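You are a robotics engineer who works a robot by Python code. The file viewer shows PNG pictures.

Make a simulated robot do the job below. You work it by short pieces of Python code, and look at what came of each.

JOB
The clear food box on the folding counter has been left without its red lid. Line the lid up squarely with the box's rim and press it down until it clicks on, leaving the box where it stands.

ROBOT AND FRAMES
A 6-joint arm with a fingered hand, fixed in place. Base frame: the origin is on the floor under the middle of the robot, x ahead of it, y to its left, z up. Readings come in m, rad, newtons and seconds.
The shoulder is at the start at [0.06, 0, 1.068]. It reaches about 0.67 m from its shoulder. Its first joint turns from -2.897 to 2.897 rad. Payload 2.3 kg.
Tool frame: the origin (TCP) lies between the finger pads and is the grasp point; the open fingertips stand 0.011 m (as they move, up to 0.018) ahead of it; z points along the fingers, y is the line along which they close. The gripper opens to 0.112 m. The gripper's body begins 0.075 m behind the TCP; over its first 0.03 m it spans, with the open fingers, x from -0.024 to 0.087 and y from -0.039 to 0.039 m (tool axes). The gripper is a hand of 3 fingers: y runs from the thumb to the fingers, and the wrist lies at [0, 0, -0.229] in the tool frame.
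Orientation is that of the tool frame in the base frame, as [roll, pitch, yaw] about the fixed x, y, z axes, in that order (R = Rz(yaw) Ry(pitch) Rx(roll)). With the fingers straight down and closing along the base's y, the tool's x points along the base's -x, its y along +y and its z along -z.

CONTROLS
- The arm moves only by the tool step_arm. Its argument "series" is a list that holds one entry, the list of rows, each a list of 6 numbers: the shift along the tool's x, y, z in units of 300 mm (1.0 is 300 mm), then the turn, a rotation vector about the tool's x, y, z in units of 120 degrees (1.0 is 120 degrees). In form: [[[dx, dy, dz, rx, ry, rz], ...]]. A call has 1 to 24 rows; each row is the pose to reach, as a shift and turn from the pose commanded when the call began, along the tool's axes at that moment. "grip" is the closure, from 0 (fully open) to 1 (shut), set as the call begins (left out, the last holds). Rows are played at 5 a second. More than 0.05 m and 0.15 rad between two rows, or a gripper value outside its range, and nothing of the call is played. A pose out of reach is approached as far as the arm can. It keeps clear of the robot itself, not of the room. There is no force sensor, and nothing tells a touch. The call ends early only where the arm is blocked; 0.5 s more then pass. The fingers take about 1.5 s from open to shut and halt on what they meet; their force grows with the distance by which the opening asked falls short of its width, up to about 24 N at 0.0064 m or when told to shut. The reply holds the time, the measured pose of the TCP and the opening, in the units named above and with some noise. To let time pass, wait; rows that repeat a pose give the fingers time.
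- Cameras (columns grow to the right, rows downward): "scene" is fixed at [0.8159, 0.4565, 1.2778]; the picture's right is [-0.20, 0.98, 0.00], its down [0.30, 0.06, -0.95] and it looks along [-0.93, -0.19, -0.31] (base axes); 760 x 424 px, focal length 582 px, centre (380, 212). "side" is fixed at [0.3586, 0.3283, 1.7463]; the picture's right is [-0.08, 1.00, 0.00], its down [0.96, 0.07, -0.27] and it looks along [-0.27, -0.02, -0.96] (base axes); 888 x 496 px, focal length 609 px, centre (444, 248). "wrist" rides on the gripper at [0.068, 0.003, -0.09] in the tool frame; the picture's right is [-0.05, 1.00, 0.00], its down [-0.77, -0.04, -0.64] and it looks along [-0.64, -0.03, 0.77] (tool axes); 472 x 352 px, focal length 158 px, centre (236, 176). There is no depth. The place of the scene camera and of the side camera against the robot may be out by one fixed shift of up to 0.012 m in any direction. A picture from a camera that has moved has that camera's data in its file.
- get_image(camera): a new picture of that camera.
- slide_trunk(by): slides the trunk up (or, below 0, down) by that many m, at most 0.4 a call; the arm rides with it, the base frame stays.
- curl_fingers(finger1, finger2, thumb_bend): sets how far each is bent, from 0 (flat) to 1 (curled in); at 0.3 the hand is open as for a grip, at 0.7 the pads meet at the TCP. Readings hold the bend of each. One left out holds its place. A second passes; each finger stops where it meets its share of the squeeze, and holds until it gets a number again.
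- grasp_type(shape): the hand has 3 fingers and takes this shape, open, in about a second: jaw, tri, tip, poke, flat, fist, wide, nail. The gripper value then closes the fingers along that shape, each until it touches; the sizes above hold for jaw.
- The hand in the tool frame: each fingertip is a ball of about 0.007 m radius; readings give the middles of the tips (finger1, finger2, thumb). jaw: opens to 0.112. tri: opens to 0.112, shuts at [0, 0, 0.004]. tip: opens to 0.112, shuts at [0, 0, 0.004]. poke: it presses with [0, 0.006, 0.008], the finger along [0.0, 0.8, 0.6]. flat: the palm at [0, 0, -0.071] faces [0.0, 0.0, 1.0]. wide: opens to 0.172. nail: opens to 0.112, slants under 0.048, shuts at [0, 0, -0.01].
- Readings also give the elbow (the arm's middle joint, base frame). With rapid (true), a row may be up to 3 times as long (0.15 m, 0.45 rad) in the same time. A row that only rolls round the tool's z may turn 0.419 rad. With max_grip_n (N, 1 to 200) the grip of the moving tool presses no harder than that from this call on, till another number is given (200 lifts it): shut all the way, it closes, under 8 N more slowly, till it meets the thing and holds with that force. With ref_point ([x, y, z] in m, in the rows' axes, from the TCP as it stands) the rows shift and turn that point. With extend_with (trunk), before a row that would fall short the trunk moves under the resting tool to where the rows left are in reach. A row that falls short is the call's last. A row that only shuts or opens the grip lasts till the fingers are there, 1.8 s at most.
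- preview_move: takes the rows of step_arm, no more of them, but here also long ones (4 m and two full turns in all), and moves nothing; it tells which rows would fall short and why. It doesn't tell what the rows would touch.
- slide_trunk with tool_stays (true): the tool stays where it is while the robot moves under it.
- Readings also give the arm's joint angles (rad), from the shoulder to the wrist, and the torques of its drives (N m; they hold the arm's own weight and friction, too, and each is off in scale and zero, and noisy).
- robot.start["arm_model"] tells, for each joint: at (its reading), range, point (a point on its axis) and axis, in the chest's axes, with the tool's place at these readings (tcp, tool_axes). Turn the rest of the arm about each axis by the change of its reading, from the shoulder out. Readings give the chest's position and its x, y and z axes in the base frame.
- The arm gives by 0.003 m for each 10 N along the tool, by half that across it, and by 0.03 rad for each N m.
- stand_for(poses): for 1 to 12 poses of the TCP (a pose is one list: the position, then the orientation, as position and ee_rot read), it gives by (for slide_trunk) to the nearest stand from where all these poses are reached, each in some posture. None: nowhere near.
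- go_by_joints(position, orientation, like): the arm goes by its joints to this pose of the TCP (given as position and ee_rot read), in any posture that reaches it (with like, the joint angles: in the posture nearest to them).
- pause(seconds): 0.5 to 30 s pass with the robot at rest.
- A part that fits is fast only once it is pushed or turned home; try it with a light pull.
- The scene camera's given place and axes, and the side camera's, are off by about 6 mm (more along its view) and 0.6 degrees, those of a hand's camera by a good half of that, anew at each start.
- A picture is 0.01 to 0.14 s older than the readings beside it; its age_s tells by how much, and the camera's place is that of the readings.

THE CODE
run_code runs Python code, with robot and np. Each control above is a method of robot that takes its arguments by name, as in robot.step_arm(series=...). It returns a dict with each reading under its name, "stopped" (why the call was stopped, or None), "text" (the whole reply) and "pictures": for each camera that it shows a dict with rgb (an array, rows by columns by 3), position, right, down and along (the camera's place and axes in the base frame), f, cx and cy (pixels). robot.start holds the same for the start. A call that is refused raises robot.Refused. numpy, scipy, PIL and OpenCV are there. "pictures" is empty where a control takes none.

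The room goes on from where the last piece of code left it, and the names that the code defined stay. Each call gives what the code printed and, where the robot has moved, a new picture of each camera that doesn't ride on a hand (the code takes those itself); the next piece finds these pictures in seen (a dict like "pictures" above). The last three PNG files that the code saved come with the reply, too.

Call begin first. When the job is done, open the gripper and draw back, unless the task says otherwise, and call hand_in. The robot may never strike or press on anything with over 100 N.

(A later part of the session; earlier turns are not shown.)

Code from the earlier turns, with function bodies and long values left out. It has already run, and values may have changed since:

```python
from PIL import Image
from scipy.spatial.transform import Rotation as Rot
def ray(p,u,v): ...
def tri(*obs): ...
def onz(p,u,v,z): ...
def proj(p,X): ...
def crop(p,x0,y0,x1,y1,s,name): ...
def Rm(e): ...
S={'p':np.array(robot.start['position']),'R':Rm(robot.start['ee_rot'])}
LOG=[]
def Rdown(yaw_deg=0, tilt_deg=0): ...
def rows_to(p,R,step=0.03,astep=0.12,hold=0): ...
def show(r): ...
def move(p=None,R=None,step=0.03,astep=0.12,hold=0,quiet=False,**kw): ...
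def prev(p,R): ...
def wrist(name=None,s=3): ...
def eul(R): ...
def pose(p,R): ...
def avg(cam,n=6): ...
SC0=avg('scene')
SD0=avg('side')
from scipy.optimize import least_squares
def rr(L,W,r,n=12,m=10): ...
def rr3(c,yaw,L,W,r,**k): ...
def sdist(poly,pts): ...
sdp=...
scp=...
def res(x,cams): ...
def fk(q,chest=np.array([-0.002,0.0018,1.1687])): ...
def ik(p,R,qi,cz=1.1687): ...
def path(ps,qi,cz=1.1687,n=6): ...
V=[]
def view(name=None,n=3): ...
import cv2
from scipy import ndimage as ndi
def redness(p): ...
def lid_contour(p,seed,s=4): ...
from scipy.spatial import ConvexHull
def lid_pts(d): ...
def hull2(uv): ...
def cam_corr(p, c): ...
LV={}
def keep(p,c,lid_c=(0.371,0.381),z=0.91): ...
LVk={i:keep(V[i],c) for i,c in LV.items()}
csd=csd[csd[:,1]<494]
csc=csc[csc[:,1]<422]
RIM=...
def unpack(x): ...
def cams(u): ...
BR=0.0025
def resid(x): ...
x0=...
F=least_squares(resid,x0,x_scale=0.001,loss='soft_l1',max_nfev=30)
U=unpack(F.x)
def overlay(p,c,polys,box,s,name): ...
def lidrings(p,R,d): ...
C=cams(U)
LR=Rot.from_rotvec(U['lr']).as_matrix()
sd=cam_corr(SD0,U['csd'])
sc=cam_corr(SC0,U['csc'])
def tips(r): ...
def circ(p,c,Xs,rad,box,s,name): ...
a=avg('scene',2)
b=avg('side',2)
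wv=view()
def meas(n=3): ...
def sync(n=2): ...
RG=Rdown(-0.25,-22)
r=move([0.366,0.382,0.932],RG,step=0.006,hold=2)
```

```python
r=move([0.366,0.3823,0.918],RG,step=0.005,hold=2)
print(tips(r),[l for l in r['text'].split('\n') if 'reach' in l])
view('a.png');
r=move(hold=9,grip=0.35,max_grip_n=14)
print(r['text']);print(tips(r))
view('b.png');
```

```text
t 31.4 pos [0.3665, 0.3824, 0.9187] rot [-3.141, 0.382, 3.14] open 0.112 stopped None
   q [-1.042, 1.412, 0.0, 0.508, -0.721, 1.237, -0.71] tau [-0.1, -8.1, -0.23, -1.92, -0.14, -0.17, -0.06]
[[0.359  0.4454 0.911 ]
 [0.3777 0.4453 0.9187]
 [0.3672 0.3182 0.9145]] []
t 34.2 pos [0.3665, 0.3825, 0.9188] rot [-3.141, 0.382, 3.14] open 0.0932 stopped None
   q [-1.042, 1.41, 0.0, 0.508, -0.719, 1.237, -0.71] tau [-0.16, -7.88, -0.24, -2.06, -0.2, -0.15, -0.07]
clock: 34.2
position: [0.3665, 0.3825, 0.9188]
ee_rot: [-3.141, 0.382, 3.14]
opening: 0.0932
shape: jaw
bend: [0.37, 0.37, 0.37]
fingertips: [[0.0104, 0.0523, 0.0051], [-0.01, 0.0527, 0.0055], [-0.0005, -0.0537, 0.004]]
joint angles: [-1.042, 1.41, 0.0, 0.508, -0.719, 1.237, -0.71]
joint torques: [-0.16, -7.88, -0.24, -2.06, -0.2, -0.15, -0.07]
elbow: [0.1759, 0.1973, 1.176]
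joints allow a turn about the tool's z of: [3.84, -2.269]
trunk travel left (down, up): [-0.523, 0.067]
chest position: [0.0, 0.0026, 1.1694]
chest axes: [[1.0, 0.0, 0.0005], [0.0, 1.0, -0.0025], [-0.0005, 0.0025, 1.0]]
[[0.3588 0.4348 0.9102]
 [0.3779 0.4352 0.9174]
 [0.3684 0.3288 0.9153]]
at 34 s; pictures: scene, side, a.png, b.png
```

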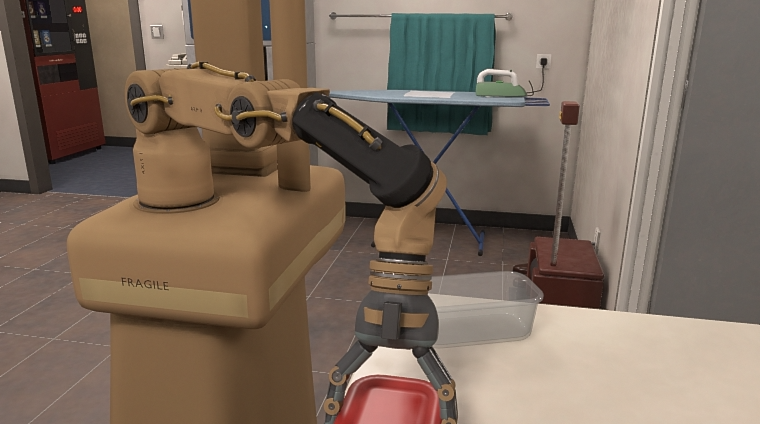

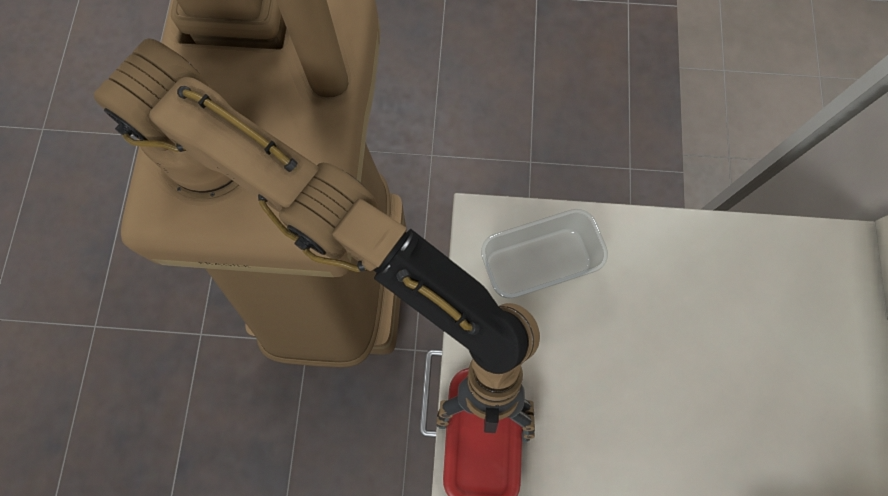

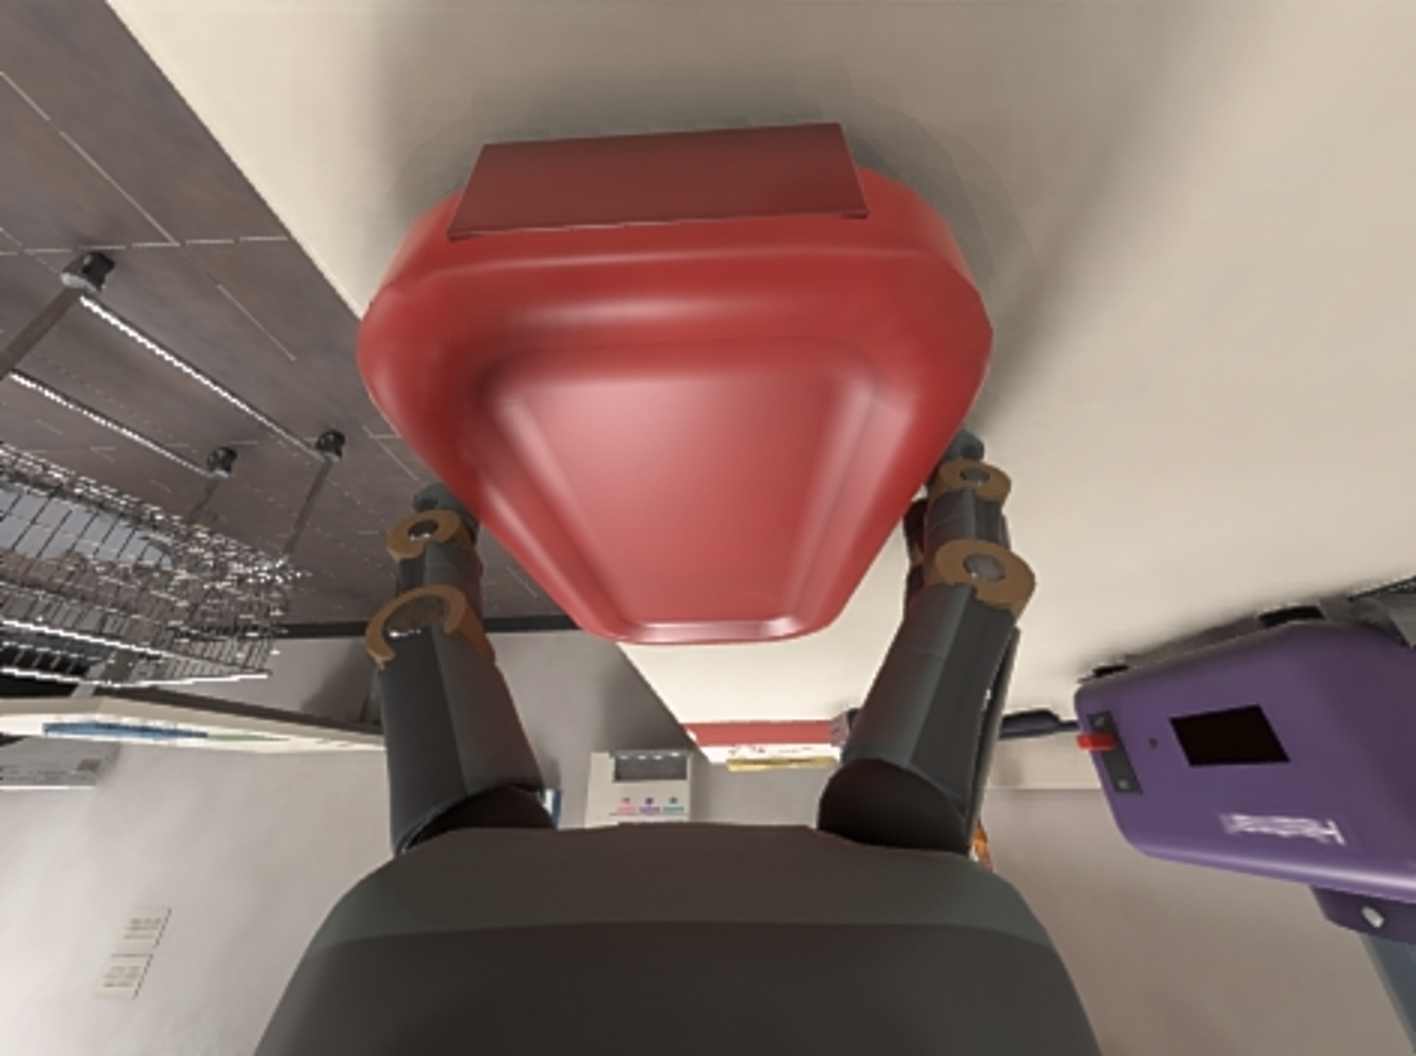

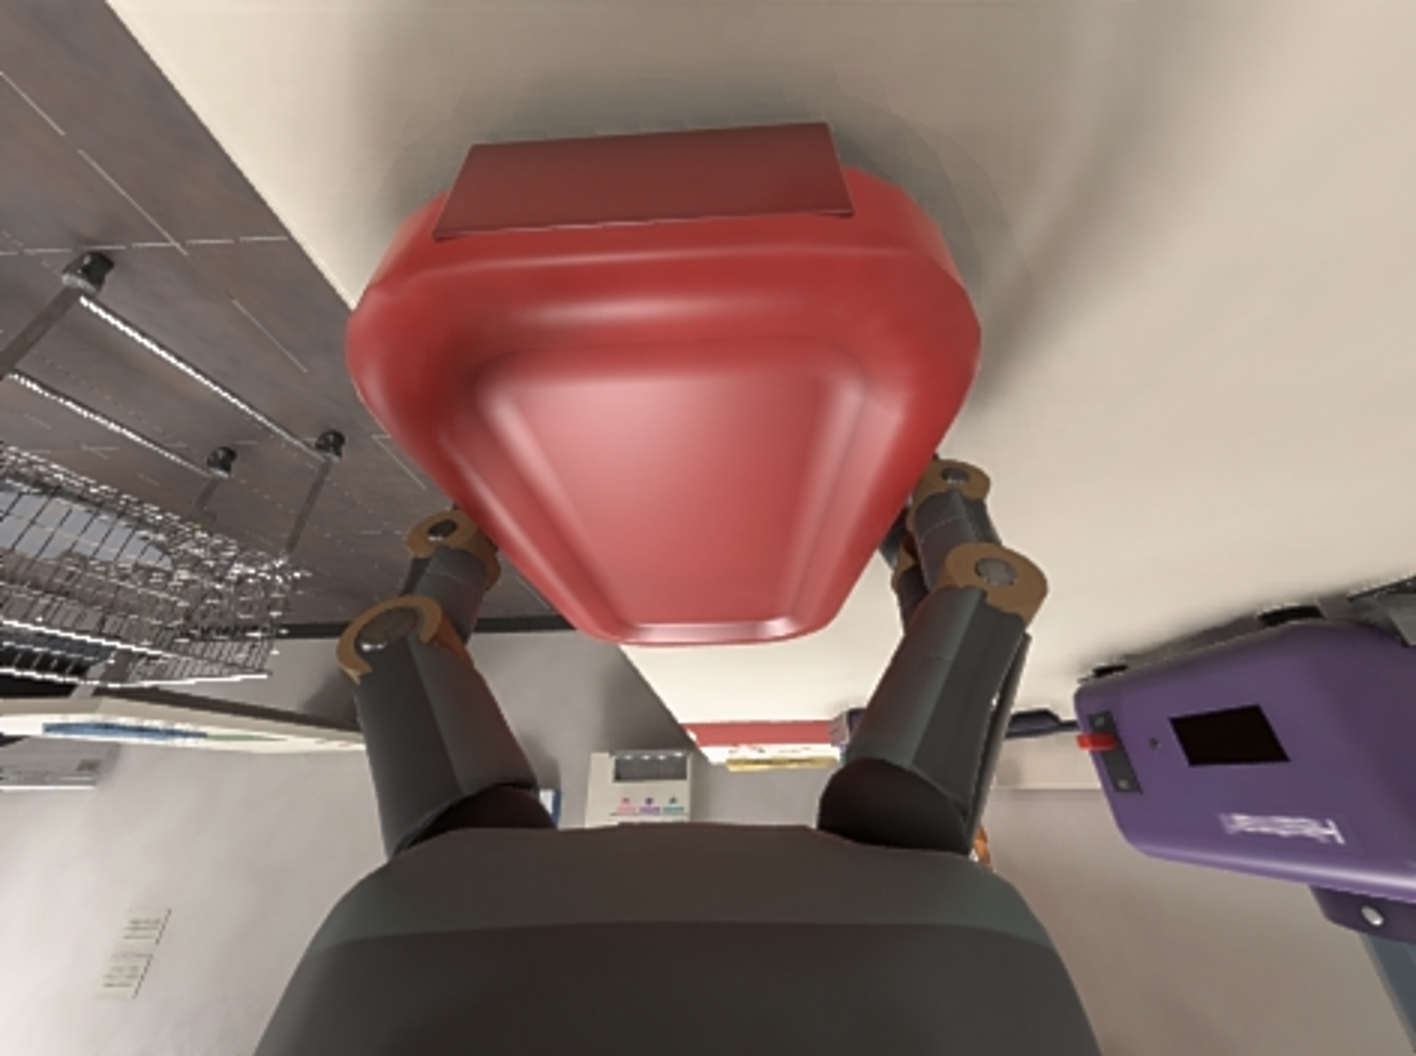

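```python
print(len(V))
r=move([0.366,0.3823,0.94],RG,step=0.005,hold=1)
view('a.png');
r=move([0.35,0.378,1.01],RG,step=0.012,hold=2)
view('b.png');
print(r['fingertips'])
```

```text
13
t 35.9 pos [0.3662, 0.3835, 0.9412] rot [-3.141, 0.382, 3.14] open 0.0932 stopped None
   q [-1.042, 1.342, 0.0, 0.546, -0.726, 1.272, -0.735] tau [-0.05, -7.8, -0.27, -2.15, -0.2, -0.14, -0.05]
t 37.6 pos [0.351, 0.3763, 1.0102] rot [3.14, 0.382, 3.14] open 0.0926 stopped None
   q [-1.068, 1.079, 0.0, 0.757, -0.745, 1.344, -0.754] tau [-0.01, -7.22, -0.24, -2.36, -0.25, -0.09, -0.07]
[[0.0104, 0.0523, 0.0051], [-0.01, 0.0527, 0.0055], [-0.0005, -0.0537, 0.004]]
at 38 s; pictures: scene, side, a.png, b.png
```

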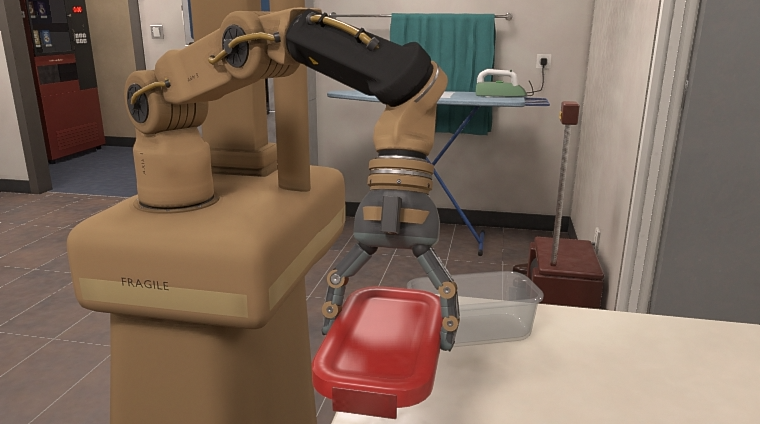

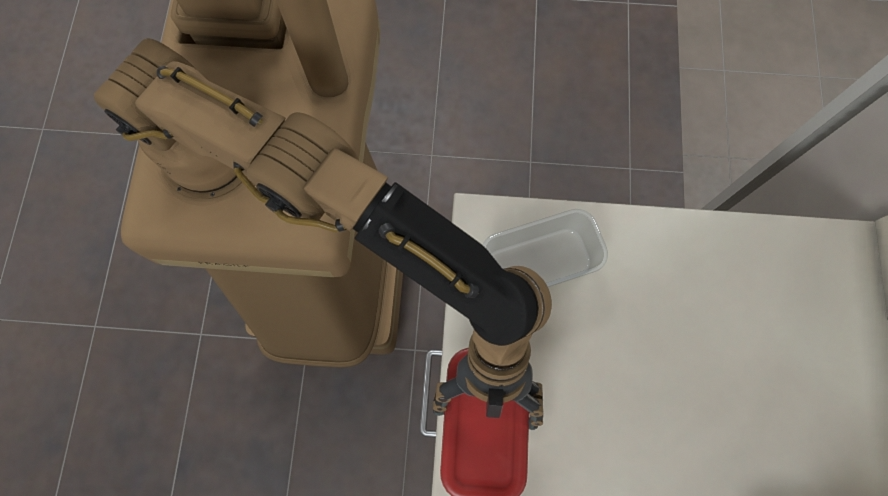

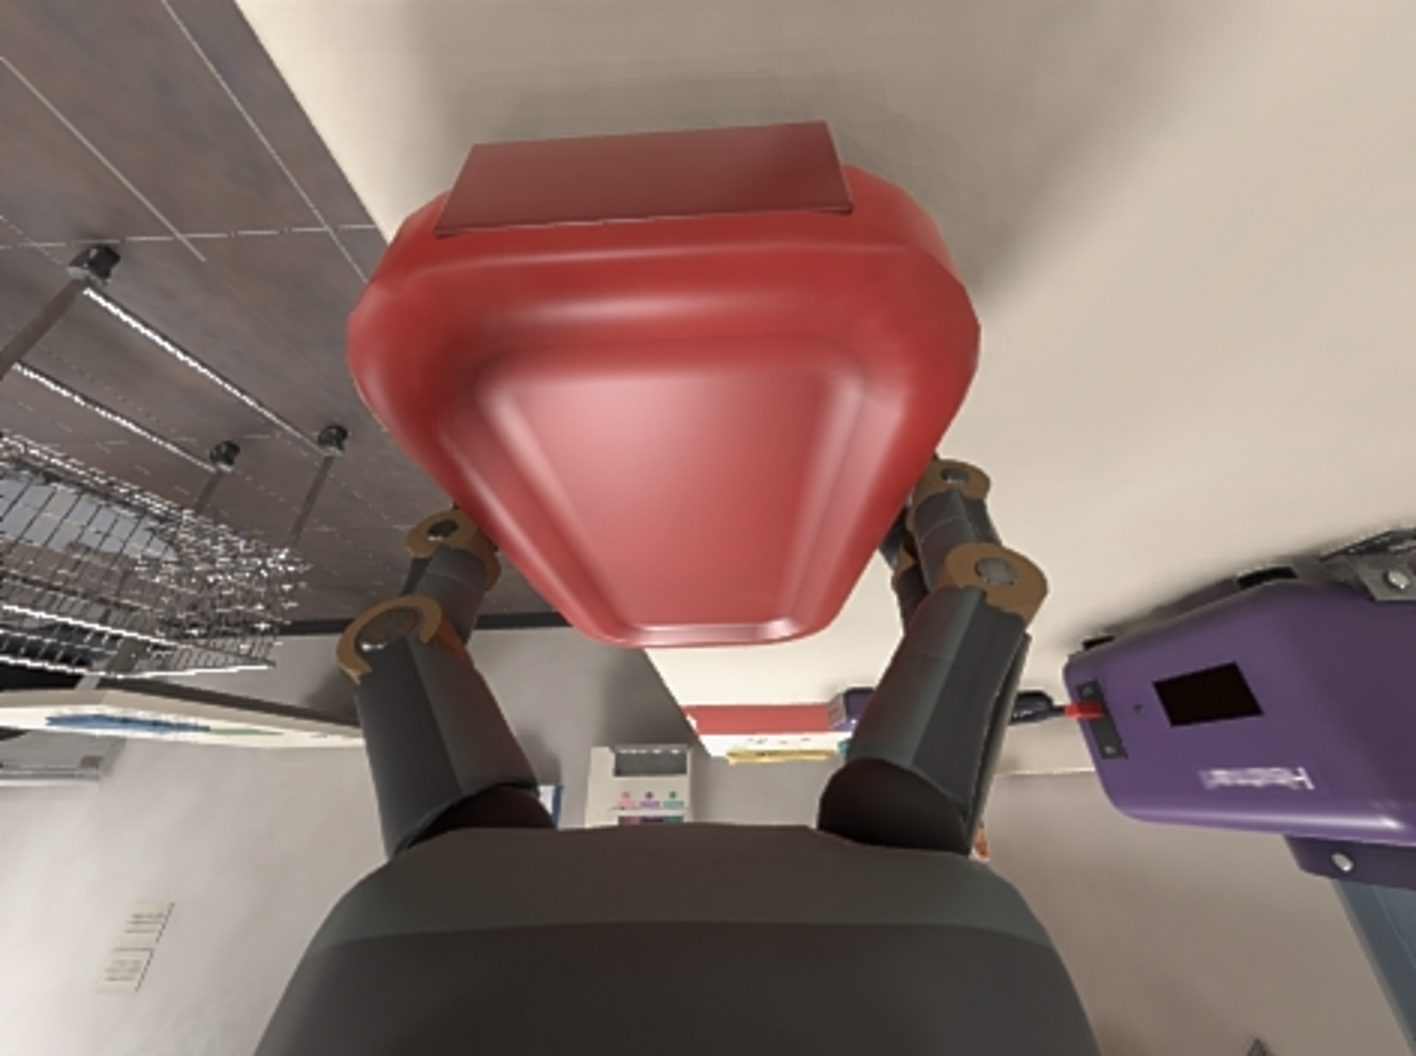

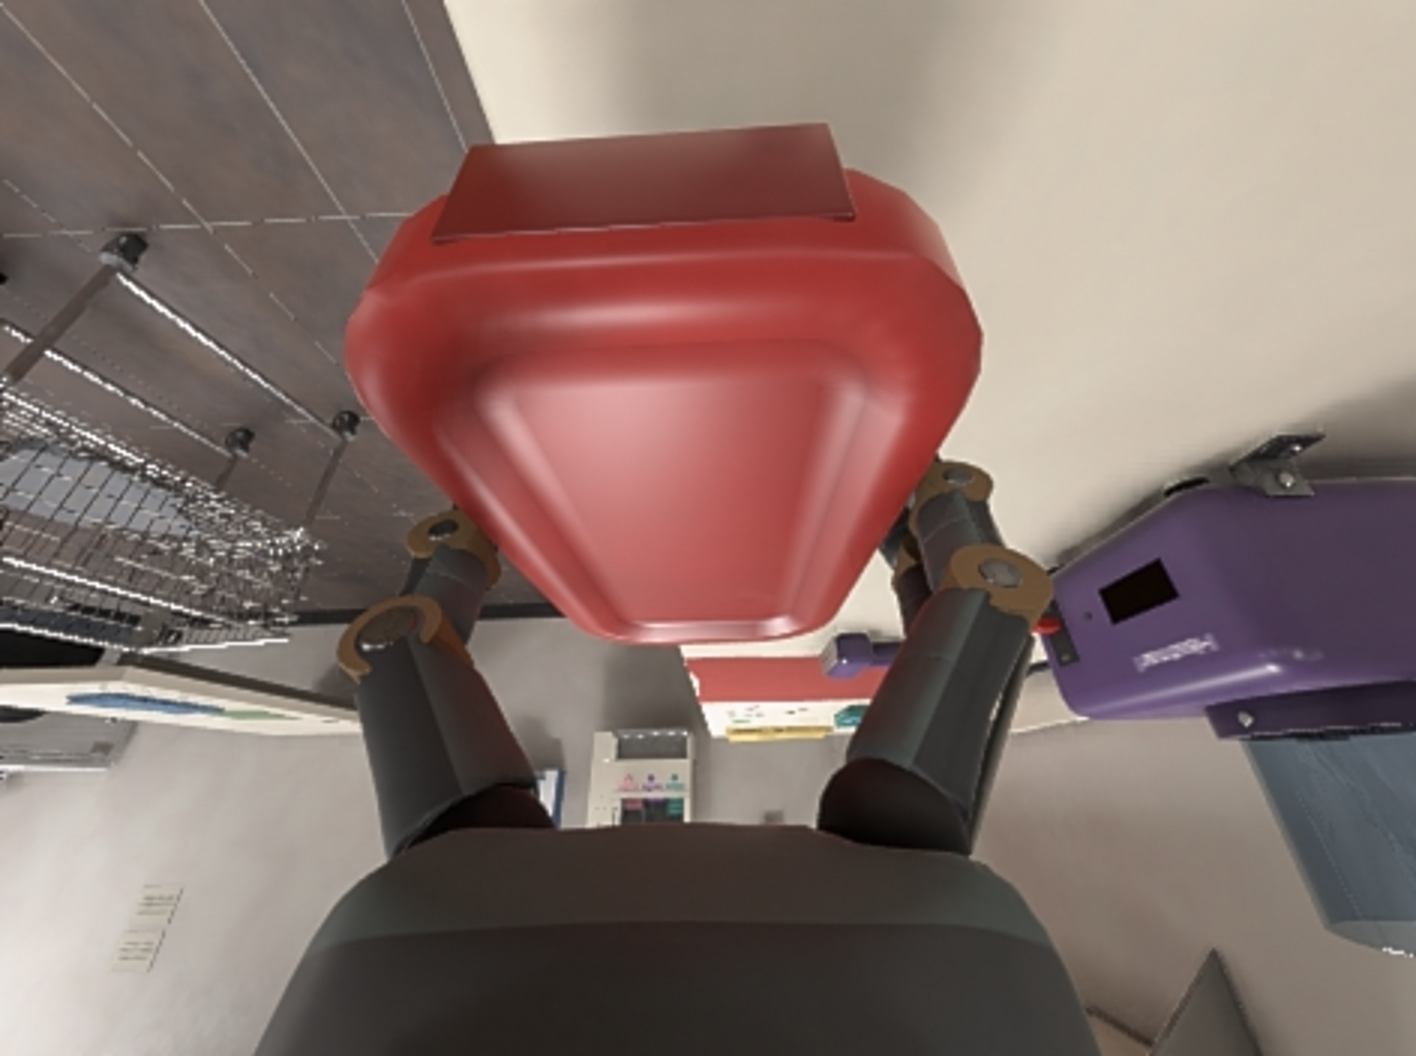

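```python
SCa=avg('scene',3);SDa=avg('side',3);Ma=meas(2);Wa=V[-1]
RP=Rdown(112.3,-22)
ub=np.array([np.cos(U['by']),np.sin(U['by']),0]);vb=np.array([-ub[1],ub[0],0])
pp=U['bp']-0.0137*ub;pp[2]=1.02
qc=LOG[-1]['joint angles']
ps=[(S['p'],S['R']),([0.25,0.40,1.035],Rdown(56,-22)),(pp,RP),([pp[0],pp[1],0.95],RP)]
path(ps,qc)
r=move(*ps[1],step=0.02,astep=0.09)
r=move(*ps[2],step=0.02,astep=0.09,hold=2)
print([l for l in r['text'].split('\n') if 'reach' in l or 'allow' in l])
Mb=meas(2);Wb=view('c.png');SCb=avg('scene',3);SDb=avg('side',3)
crop(SCb,385,190,565,360,7,'a.png');crop(SDb,460,190,640,320,7,'b.png')
```

```text
[0.25  0.4   1.035] [-1.16  0.66  0.    1.47 -0.31  0.75 -1.5 ] err 0.0000 worst 0.0000
[0.146 0.435 1.02 ] [-1.25  0.75  0.    1.36  0.13  0.89 -2.75] err 0.0000 worst 0.0000
[0.146 0.435 0.95 ] [-1.25  0.92  0.    1.4   0.3   0.67 -2.82] err 0.0000 worst 0.0000
t 41.4 pos [0.2505, 0.3987, 1.0371] rot [3.139, 0.38, -2.168] open 0.0926 stopped None
   q [-1.155, 0.641, 0.0, 1.478, -0.302, 0.752, -1.513] tau [0.13, -5.86, -0.19, -2.13, -0.02, -0.16, -0.03]
t 44.5 pos [0.1475, 0.4345, 1.0207] rot [3.137, 0.386, -1.188] open 0.0926 stopped None
   q [-1.239, 0.735, 0.0, 1.384, 0.141, 0.887, -2.758] tau [-0.01, -6.66, -0.14, -1.89, 0.14, -0.1, -0.01]
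["joints allow a turn about the tool's z of: [5.76, -0.175]"]
at 46 s; pictures: scene, side, c.png, a.png, b.png
```

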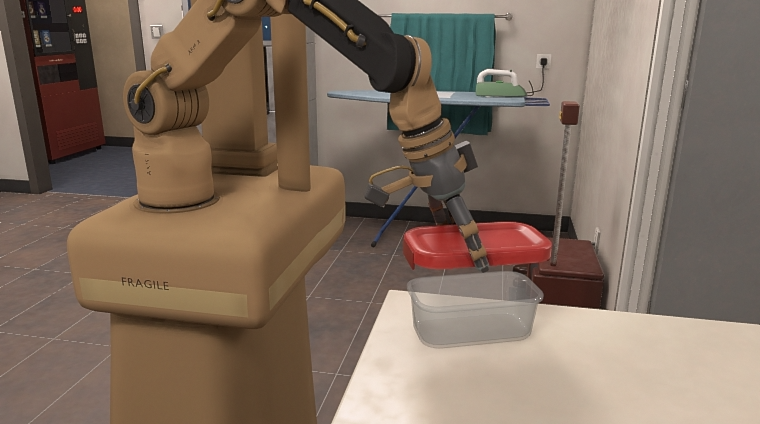

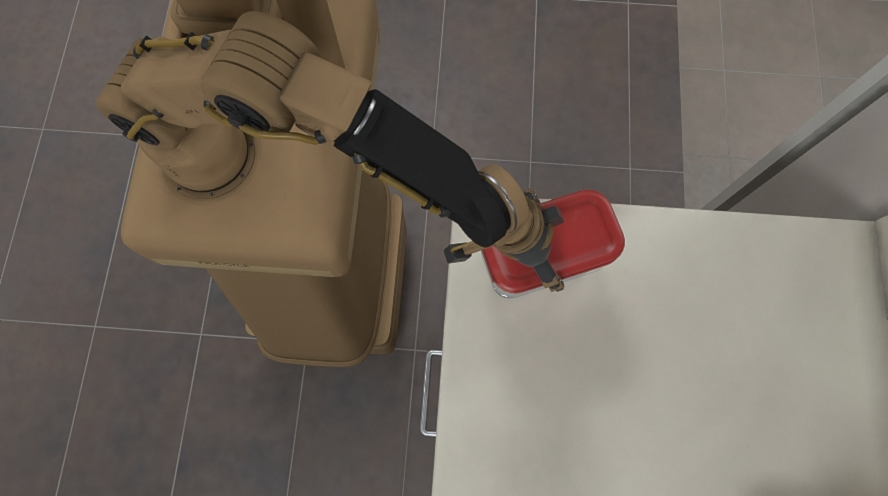

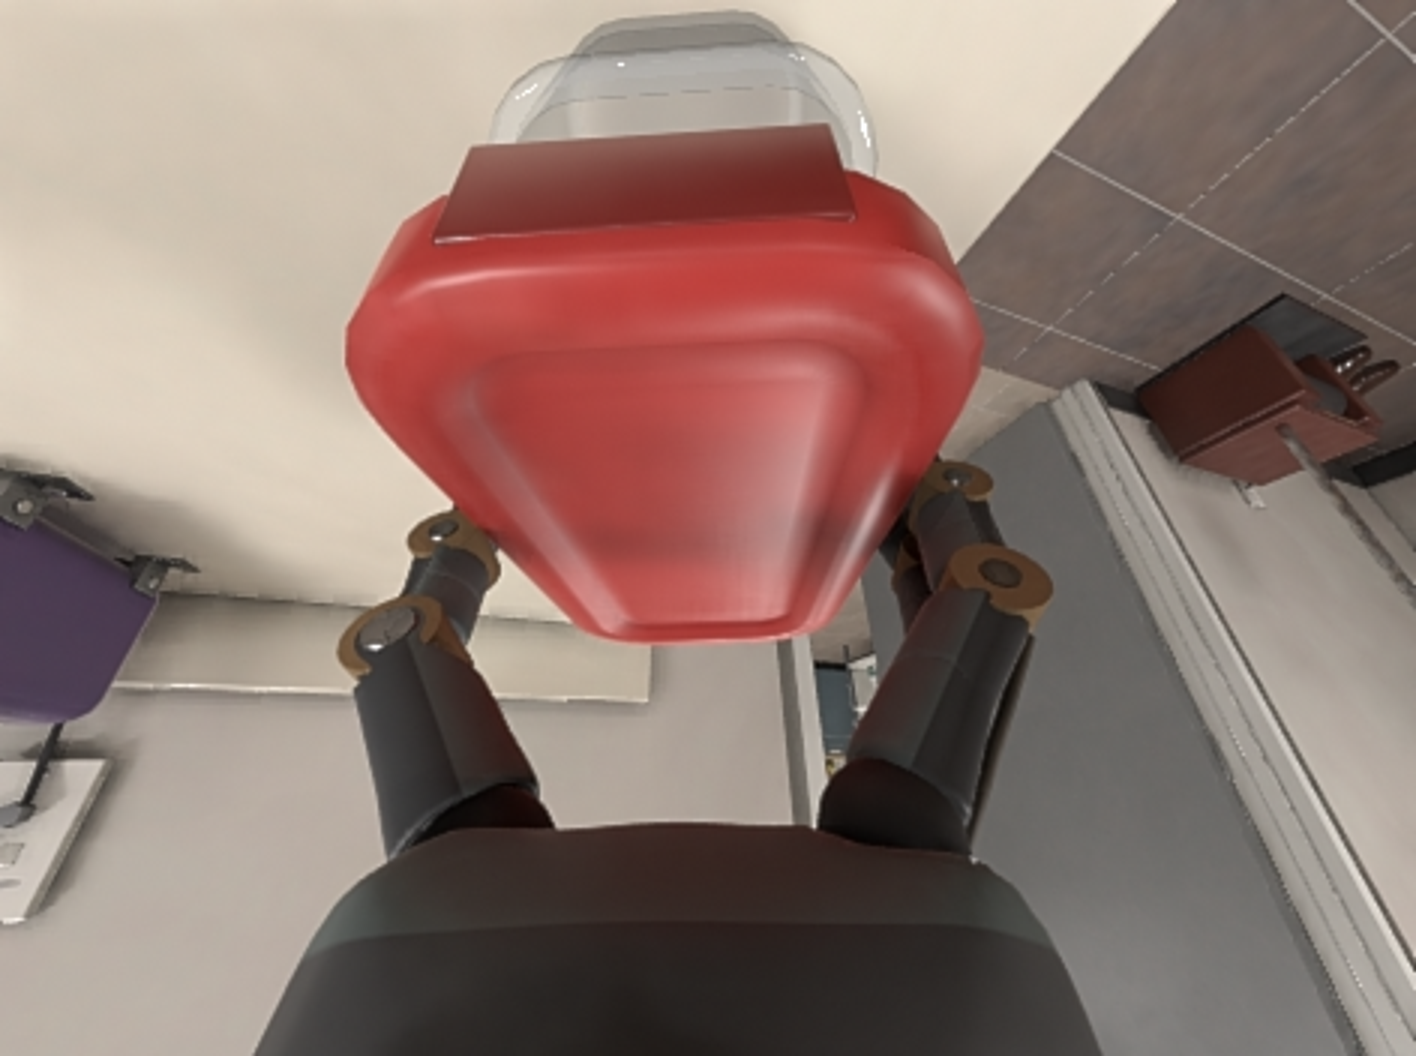

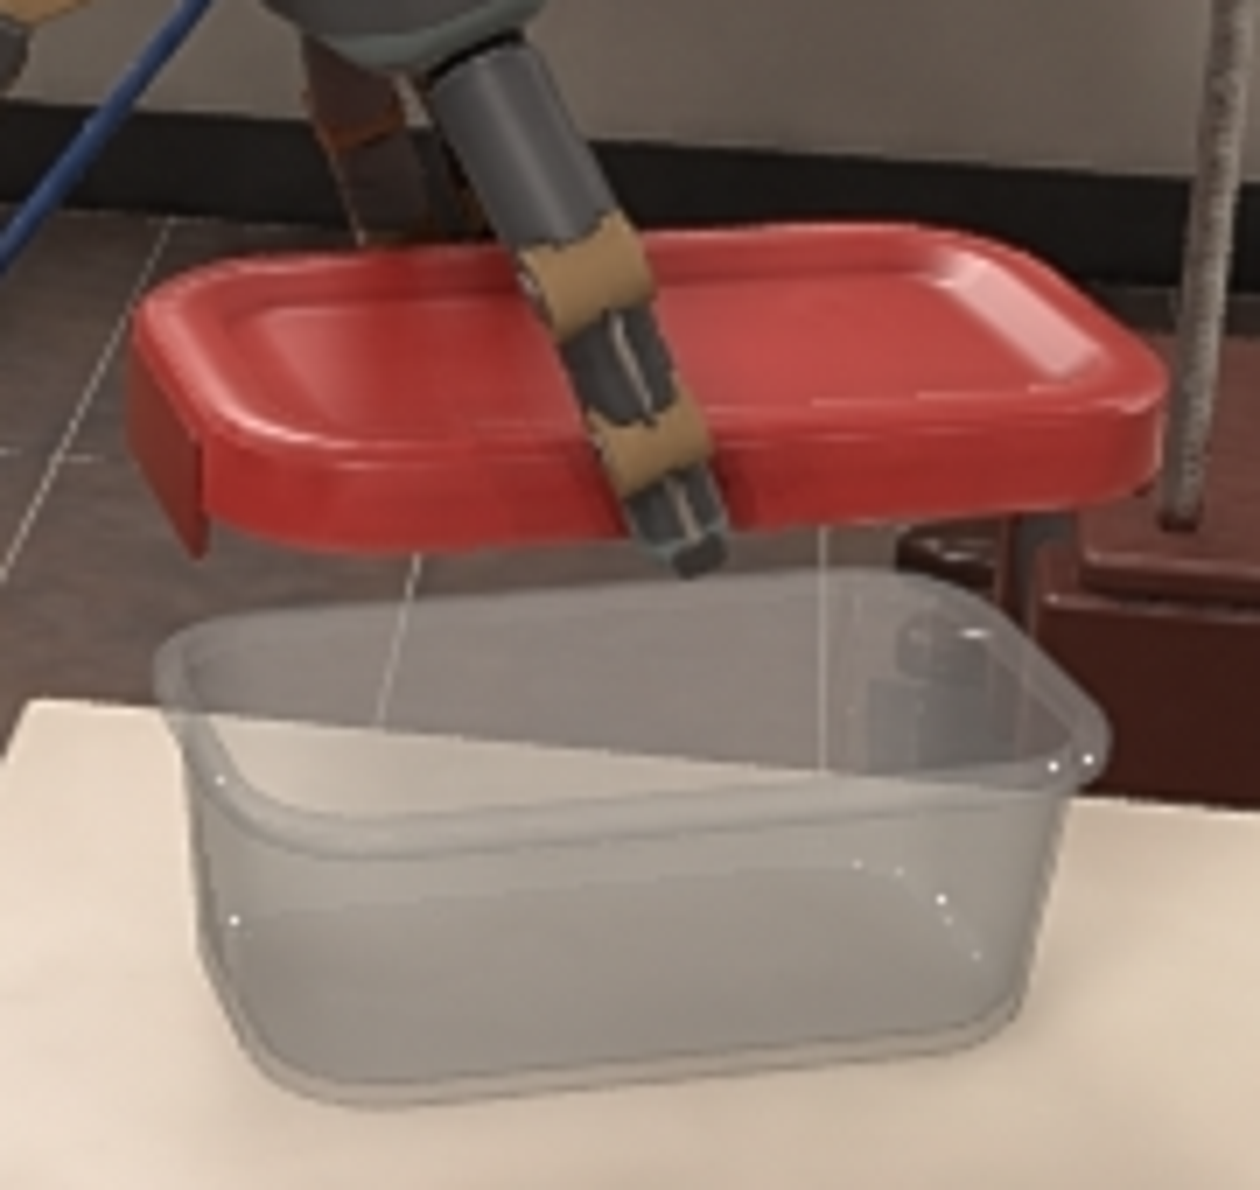

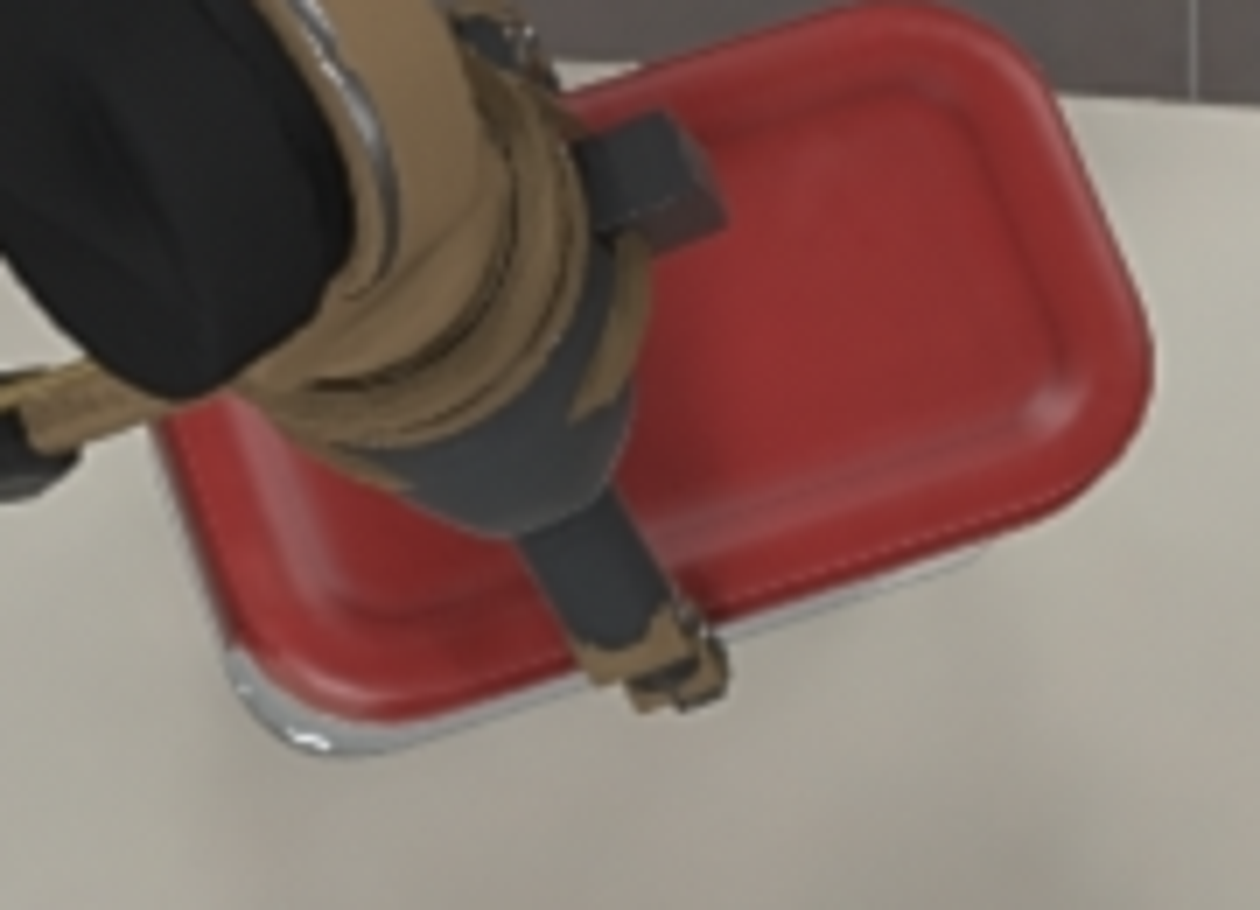

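```python
def resample(poly,ds):
    q=np.vstack([poly,poly[:1]]);s=np.r_[0,np.cumsum(np.linalg.norm(np.diff(q,axis=0),axis=1))]
    t=np.arange(0,s[-1],ds);f=lambda t:np.stack([np.interp(t%s[-1],s,q[:,k]) for k in(0,1)],-1)
    pts=f(t);tg=f(t+1.5)-f(t-1.5);tg/=np.linalg.norm(tg,axis=1)[:,None];n=np.stack([tg[:,1],-tg[:,0]],-1)
    if np.mean(((pts-pts.mean(0))*n).sum(1))<0:n=-n
    return pts,n,tg
def samp(img,pts): return ndi.map_coordinates(img,[pts[...,1]-0.5,pts[...,0]-0.5],order=1,mode='nearest')
def flap_pts(sgn,m=0.002):
    return np.array([[sgn*x,y,z] for x in(0.082,0.0855+m) for y in(-0.025-m,0.025+m) for z in(-0.0115-m,0.011+m)])
def lid_edges(p,c,lp,LR,ld,rng=4,ds=3):
    X=lid_pts(ld)@LR.T+lp;H=hull2(proj(c,X));pts,n,tg=resample(H,ds)
    rd=redness(p);a=p['f32'];t=np.arange(-rng-2,rng+2.01,0.1);out=[]
    fl=[hull2(proj(c,flap_pts(s)@LR.T+lp)) for s in(-1,1)]
    h,w=rd.shape
    for q,nn in zip(pts,n):
        if not(4<q[0]<w-4 and 4<q[1]<h-4):continue
        if min(sdist(f,q[None])[0] for f in fl)<0.5: continue
        pr=samp(rd,q+t[:,None]*nn)
        g=-np.gradient(ndi.gaussian_filter1d(pr,5));g[:20]=0;g[-20:]=0;k=g.argmax()
        if k<21 or k>len(t)-22:continue
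        hi,lo=pr[k-20],pr[k+20]
        if hi<60 or lo>28 or hi-lo<45:continue
        seg=pr[k-20:k+21];j=np.where(seg<(hi+lo)/2)[0][0]
        tt=t[k-20+j]-0.1*((hi+lo)/2-seg[j])/(seg[j-1]-seg[j])
        out.append(q+tt*nn)
    return np.array(out)
def fit_lid(obs,lp,LR,ld,it=3):
    for k in range(it):
        E=[lid_edges(p,c,lp,LR,ld,rng=(5,3,2)[min(k,2)]) for p,c in obs]
        def f(x):
            X=lid_pts(ld)@(Rot.from_rotvec(x[3:]).as_matrix()@LR).T+lp+x[:3]
            return np.concatenate([sdist(hull2(proj(c,X)),e) for (p,c),e in zip(obs,E) if len(e)])
        s=least_squares(f,np.zeros(6),x_scale=0.001,loss='cauchy',f_scale=0.4)
        lp=lp+s.x[:3];LR=Rot.from_rotvec(s.x[3:]).as_matrix()@LR
    return lp,LR,E,s.fun
Mg=(np.array([0.3665,0.3825,0.9188]),Rm([-3.141,0.382,3.14]))
T_p=Mg[1].T@(U['lp']-Mg[0]);T_R=Mg[1].T@Rot.from_rotvec(U['lr']).as_matrix()
cw=lambda p:cam_corr(p,U['cw'])
for M,obs in [(Ma,[(Wa,cw(Wa)),(SCa,sc),(SDa,sd)]),(Mb,[(Wb,cw(Wb)),(SCb,sc),(SDb,sd)]),(Mb,[(SCb,sc),(SDb,sd)])]:
    lp,LR,E,fun=fit_lid(obs,M[0]+M[1]@T_p,M[1]@T_R,U['ld'])
    print(lp,Rot.from_matrix(LR).as_euler('xyz',degrees=True),'pred',M[0]+M[1]@T_p,Rot.from_matrix(M[1]@T_R).as_euler('xyz',degrees=True),np.median(np.abs(fun)),np.median(fun),[len(e) for e in E])
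    print('  in tool',M[1].T@(lp-M[0]),T_p)
def ov2(p,c,polys,E,box,s,name):
    im=overlay(p,c,polys,box,s,None)
    for q in E: cv2.circle(im,tuple(np.round((q-box[:2])*s).astype(int)),2,(0,0,255),-1)
    Image.fromarray(im).save(name)
ov2(SCb,sc,lidrings(lp,LR,U['ld'])+[(rr3(U['bp'],U['by'],*U['bd']),(255,0,0))],E[0],(385,200,565,350),7,'a.png')
ov2(SDb,sd,lidrings(lp,LR,U['ld']),E[1],(460,180,640,320),7,'b.png')
ov2(Wb,cw(Wb),lidrings(lp,LR,U['ld'])+[(rr3(U['bp'],U['by'],*U['bd']),(255,0,0))],[],(100,0,350,230),5,'c.png')
```

```text
[0.3633 0.3763 1.0026] [ 0.1998 -0.0861  0.2015] pred [0.3647 0.3757 1.0005] [ 0.2803  0.3934 -0.2575] 0.21952260321356276 0.0929188857982382 [108, 48, 62]
  in tool [-0.0086  0.0001  0.0115] [-0.0092 -0.0005  0.0139]
[0.1441 0.4461 1.0118] [  0.8116  -0.3294 112.8916] pred [0.1428 0.4474 1.0113] [  0.5562   0.1647 111.879 ] 0.3105997296834919 0.07308593918758953 [111, 70, 54]
  in tool [-0.0078 -0.0012  0.0127] [-0.0092 -0.0005  0.0139]
[0.1421 0.4473 1.0111] [  1.6377   0.0431 112.074 ] pred [0.1428 0.4474 1.0113] [  0.5562   0.1647 111.879 ] 0.15227892106146876 0.08478604415809851 [70, 55]
  in tool [-0.0093  0.0002  0.0141] [-0.0092 -0.0005  0.0139]
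at 46 s; pictures: a.png, b.png, c.png
```

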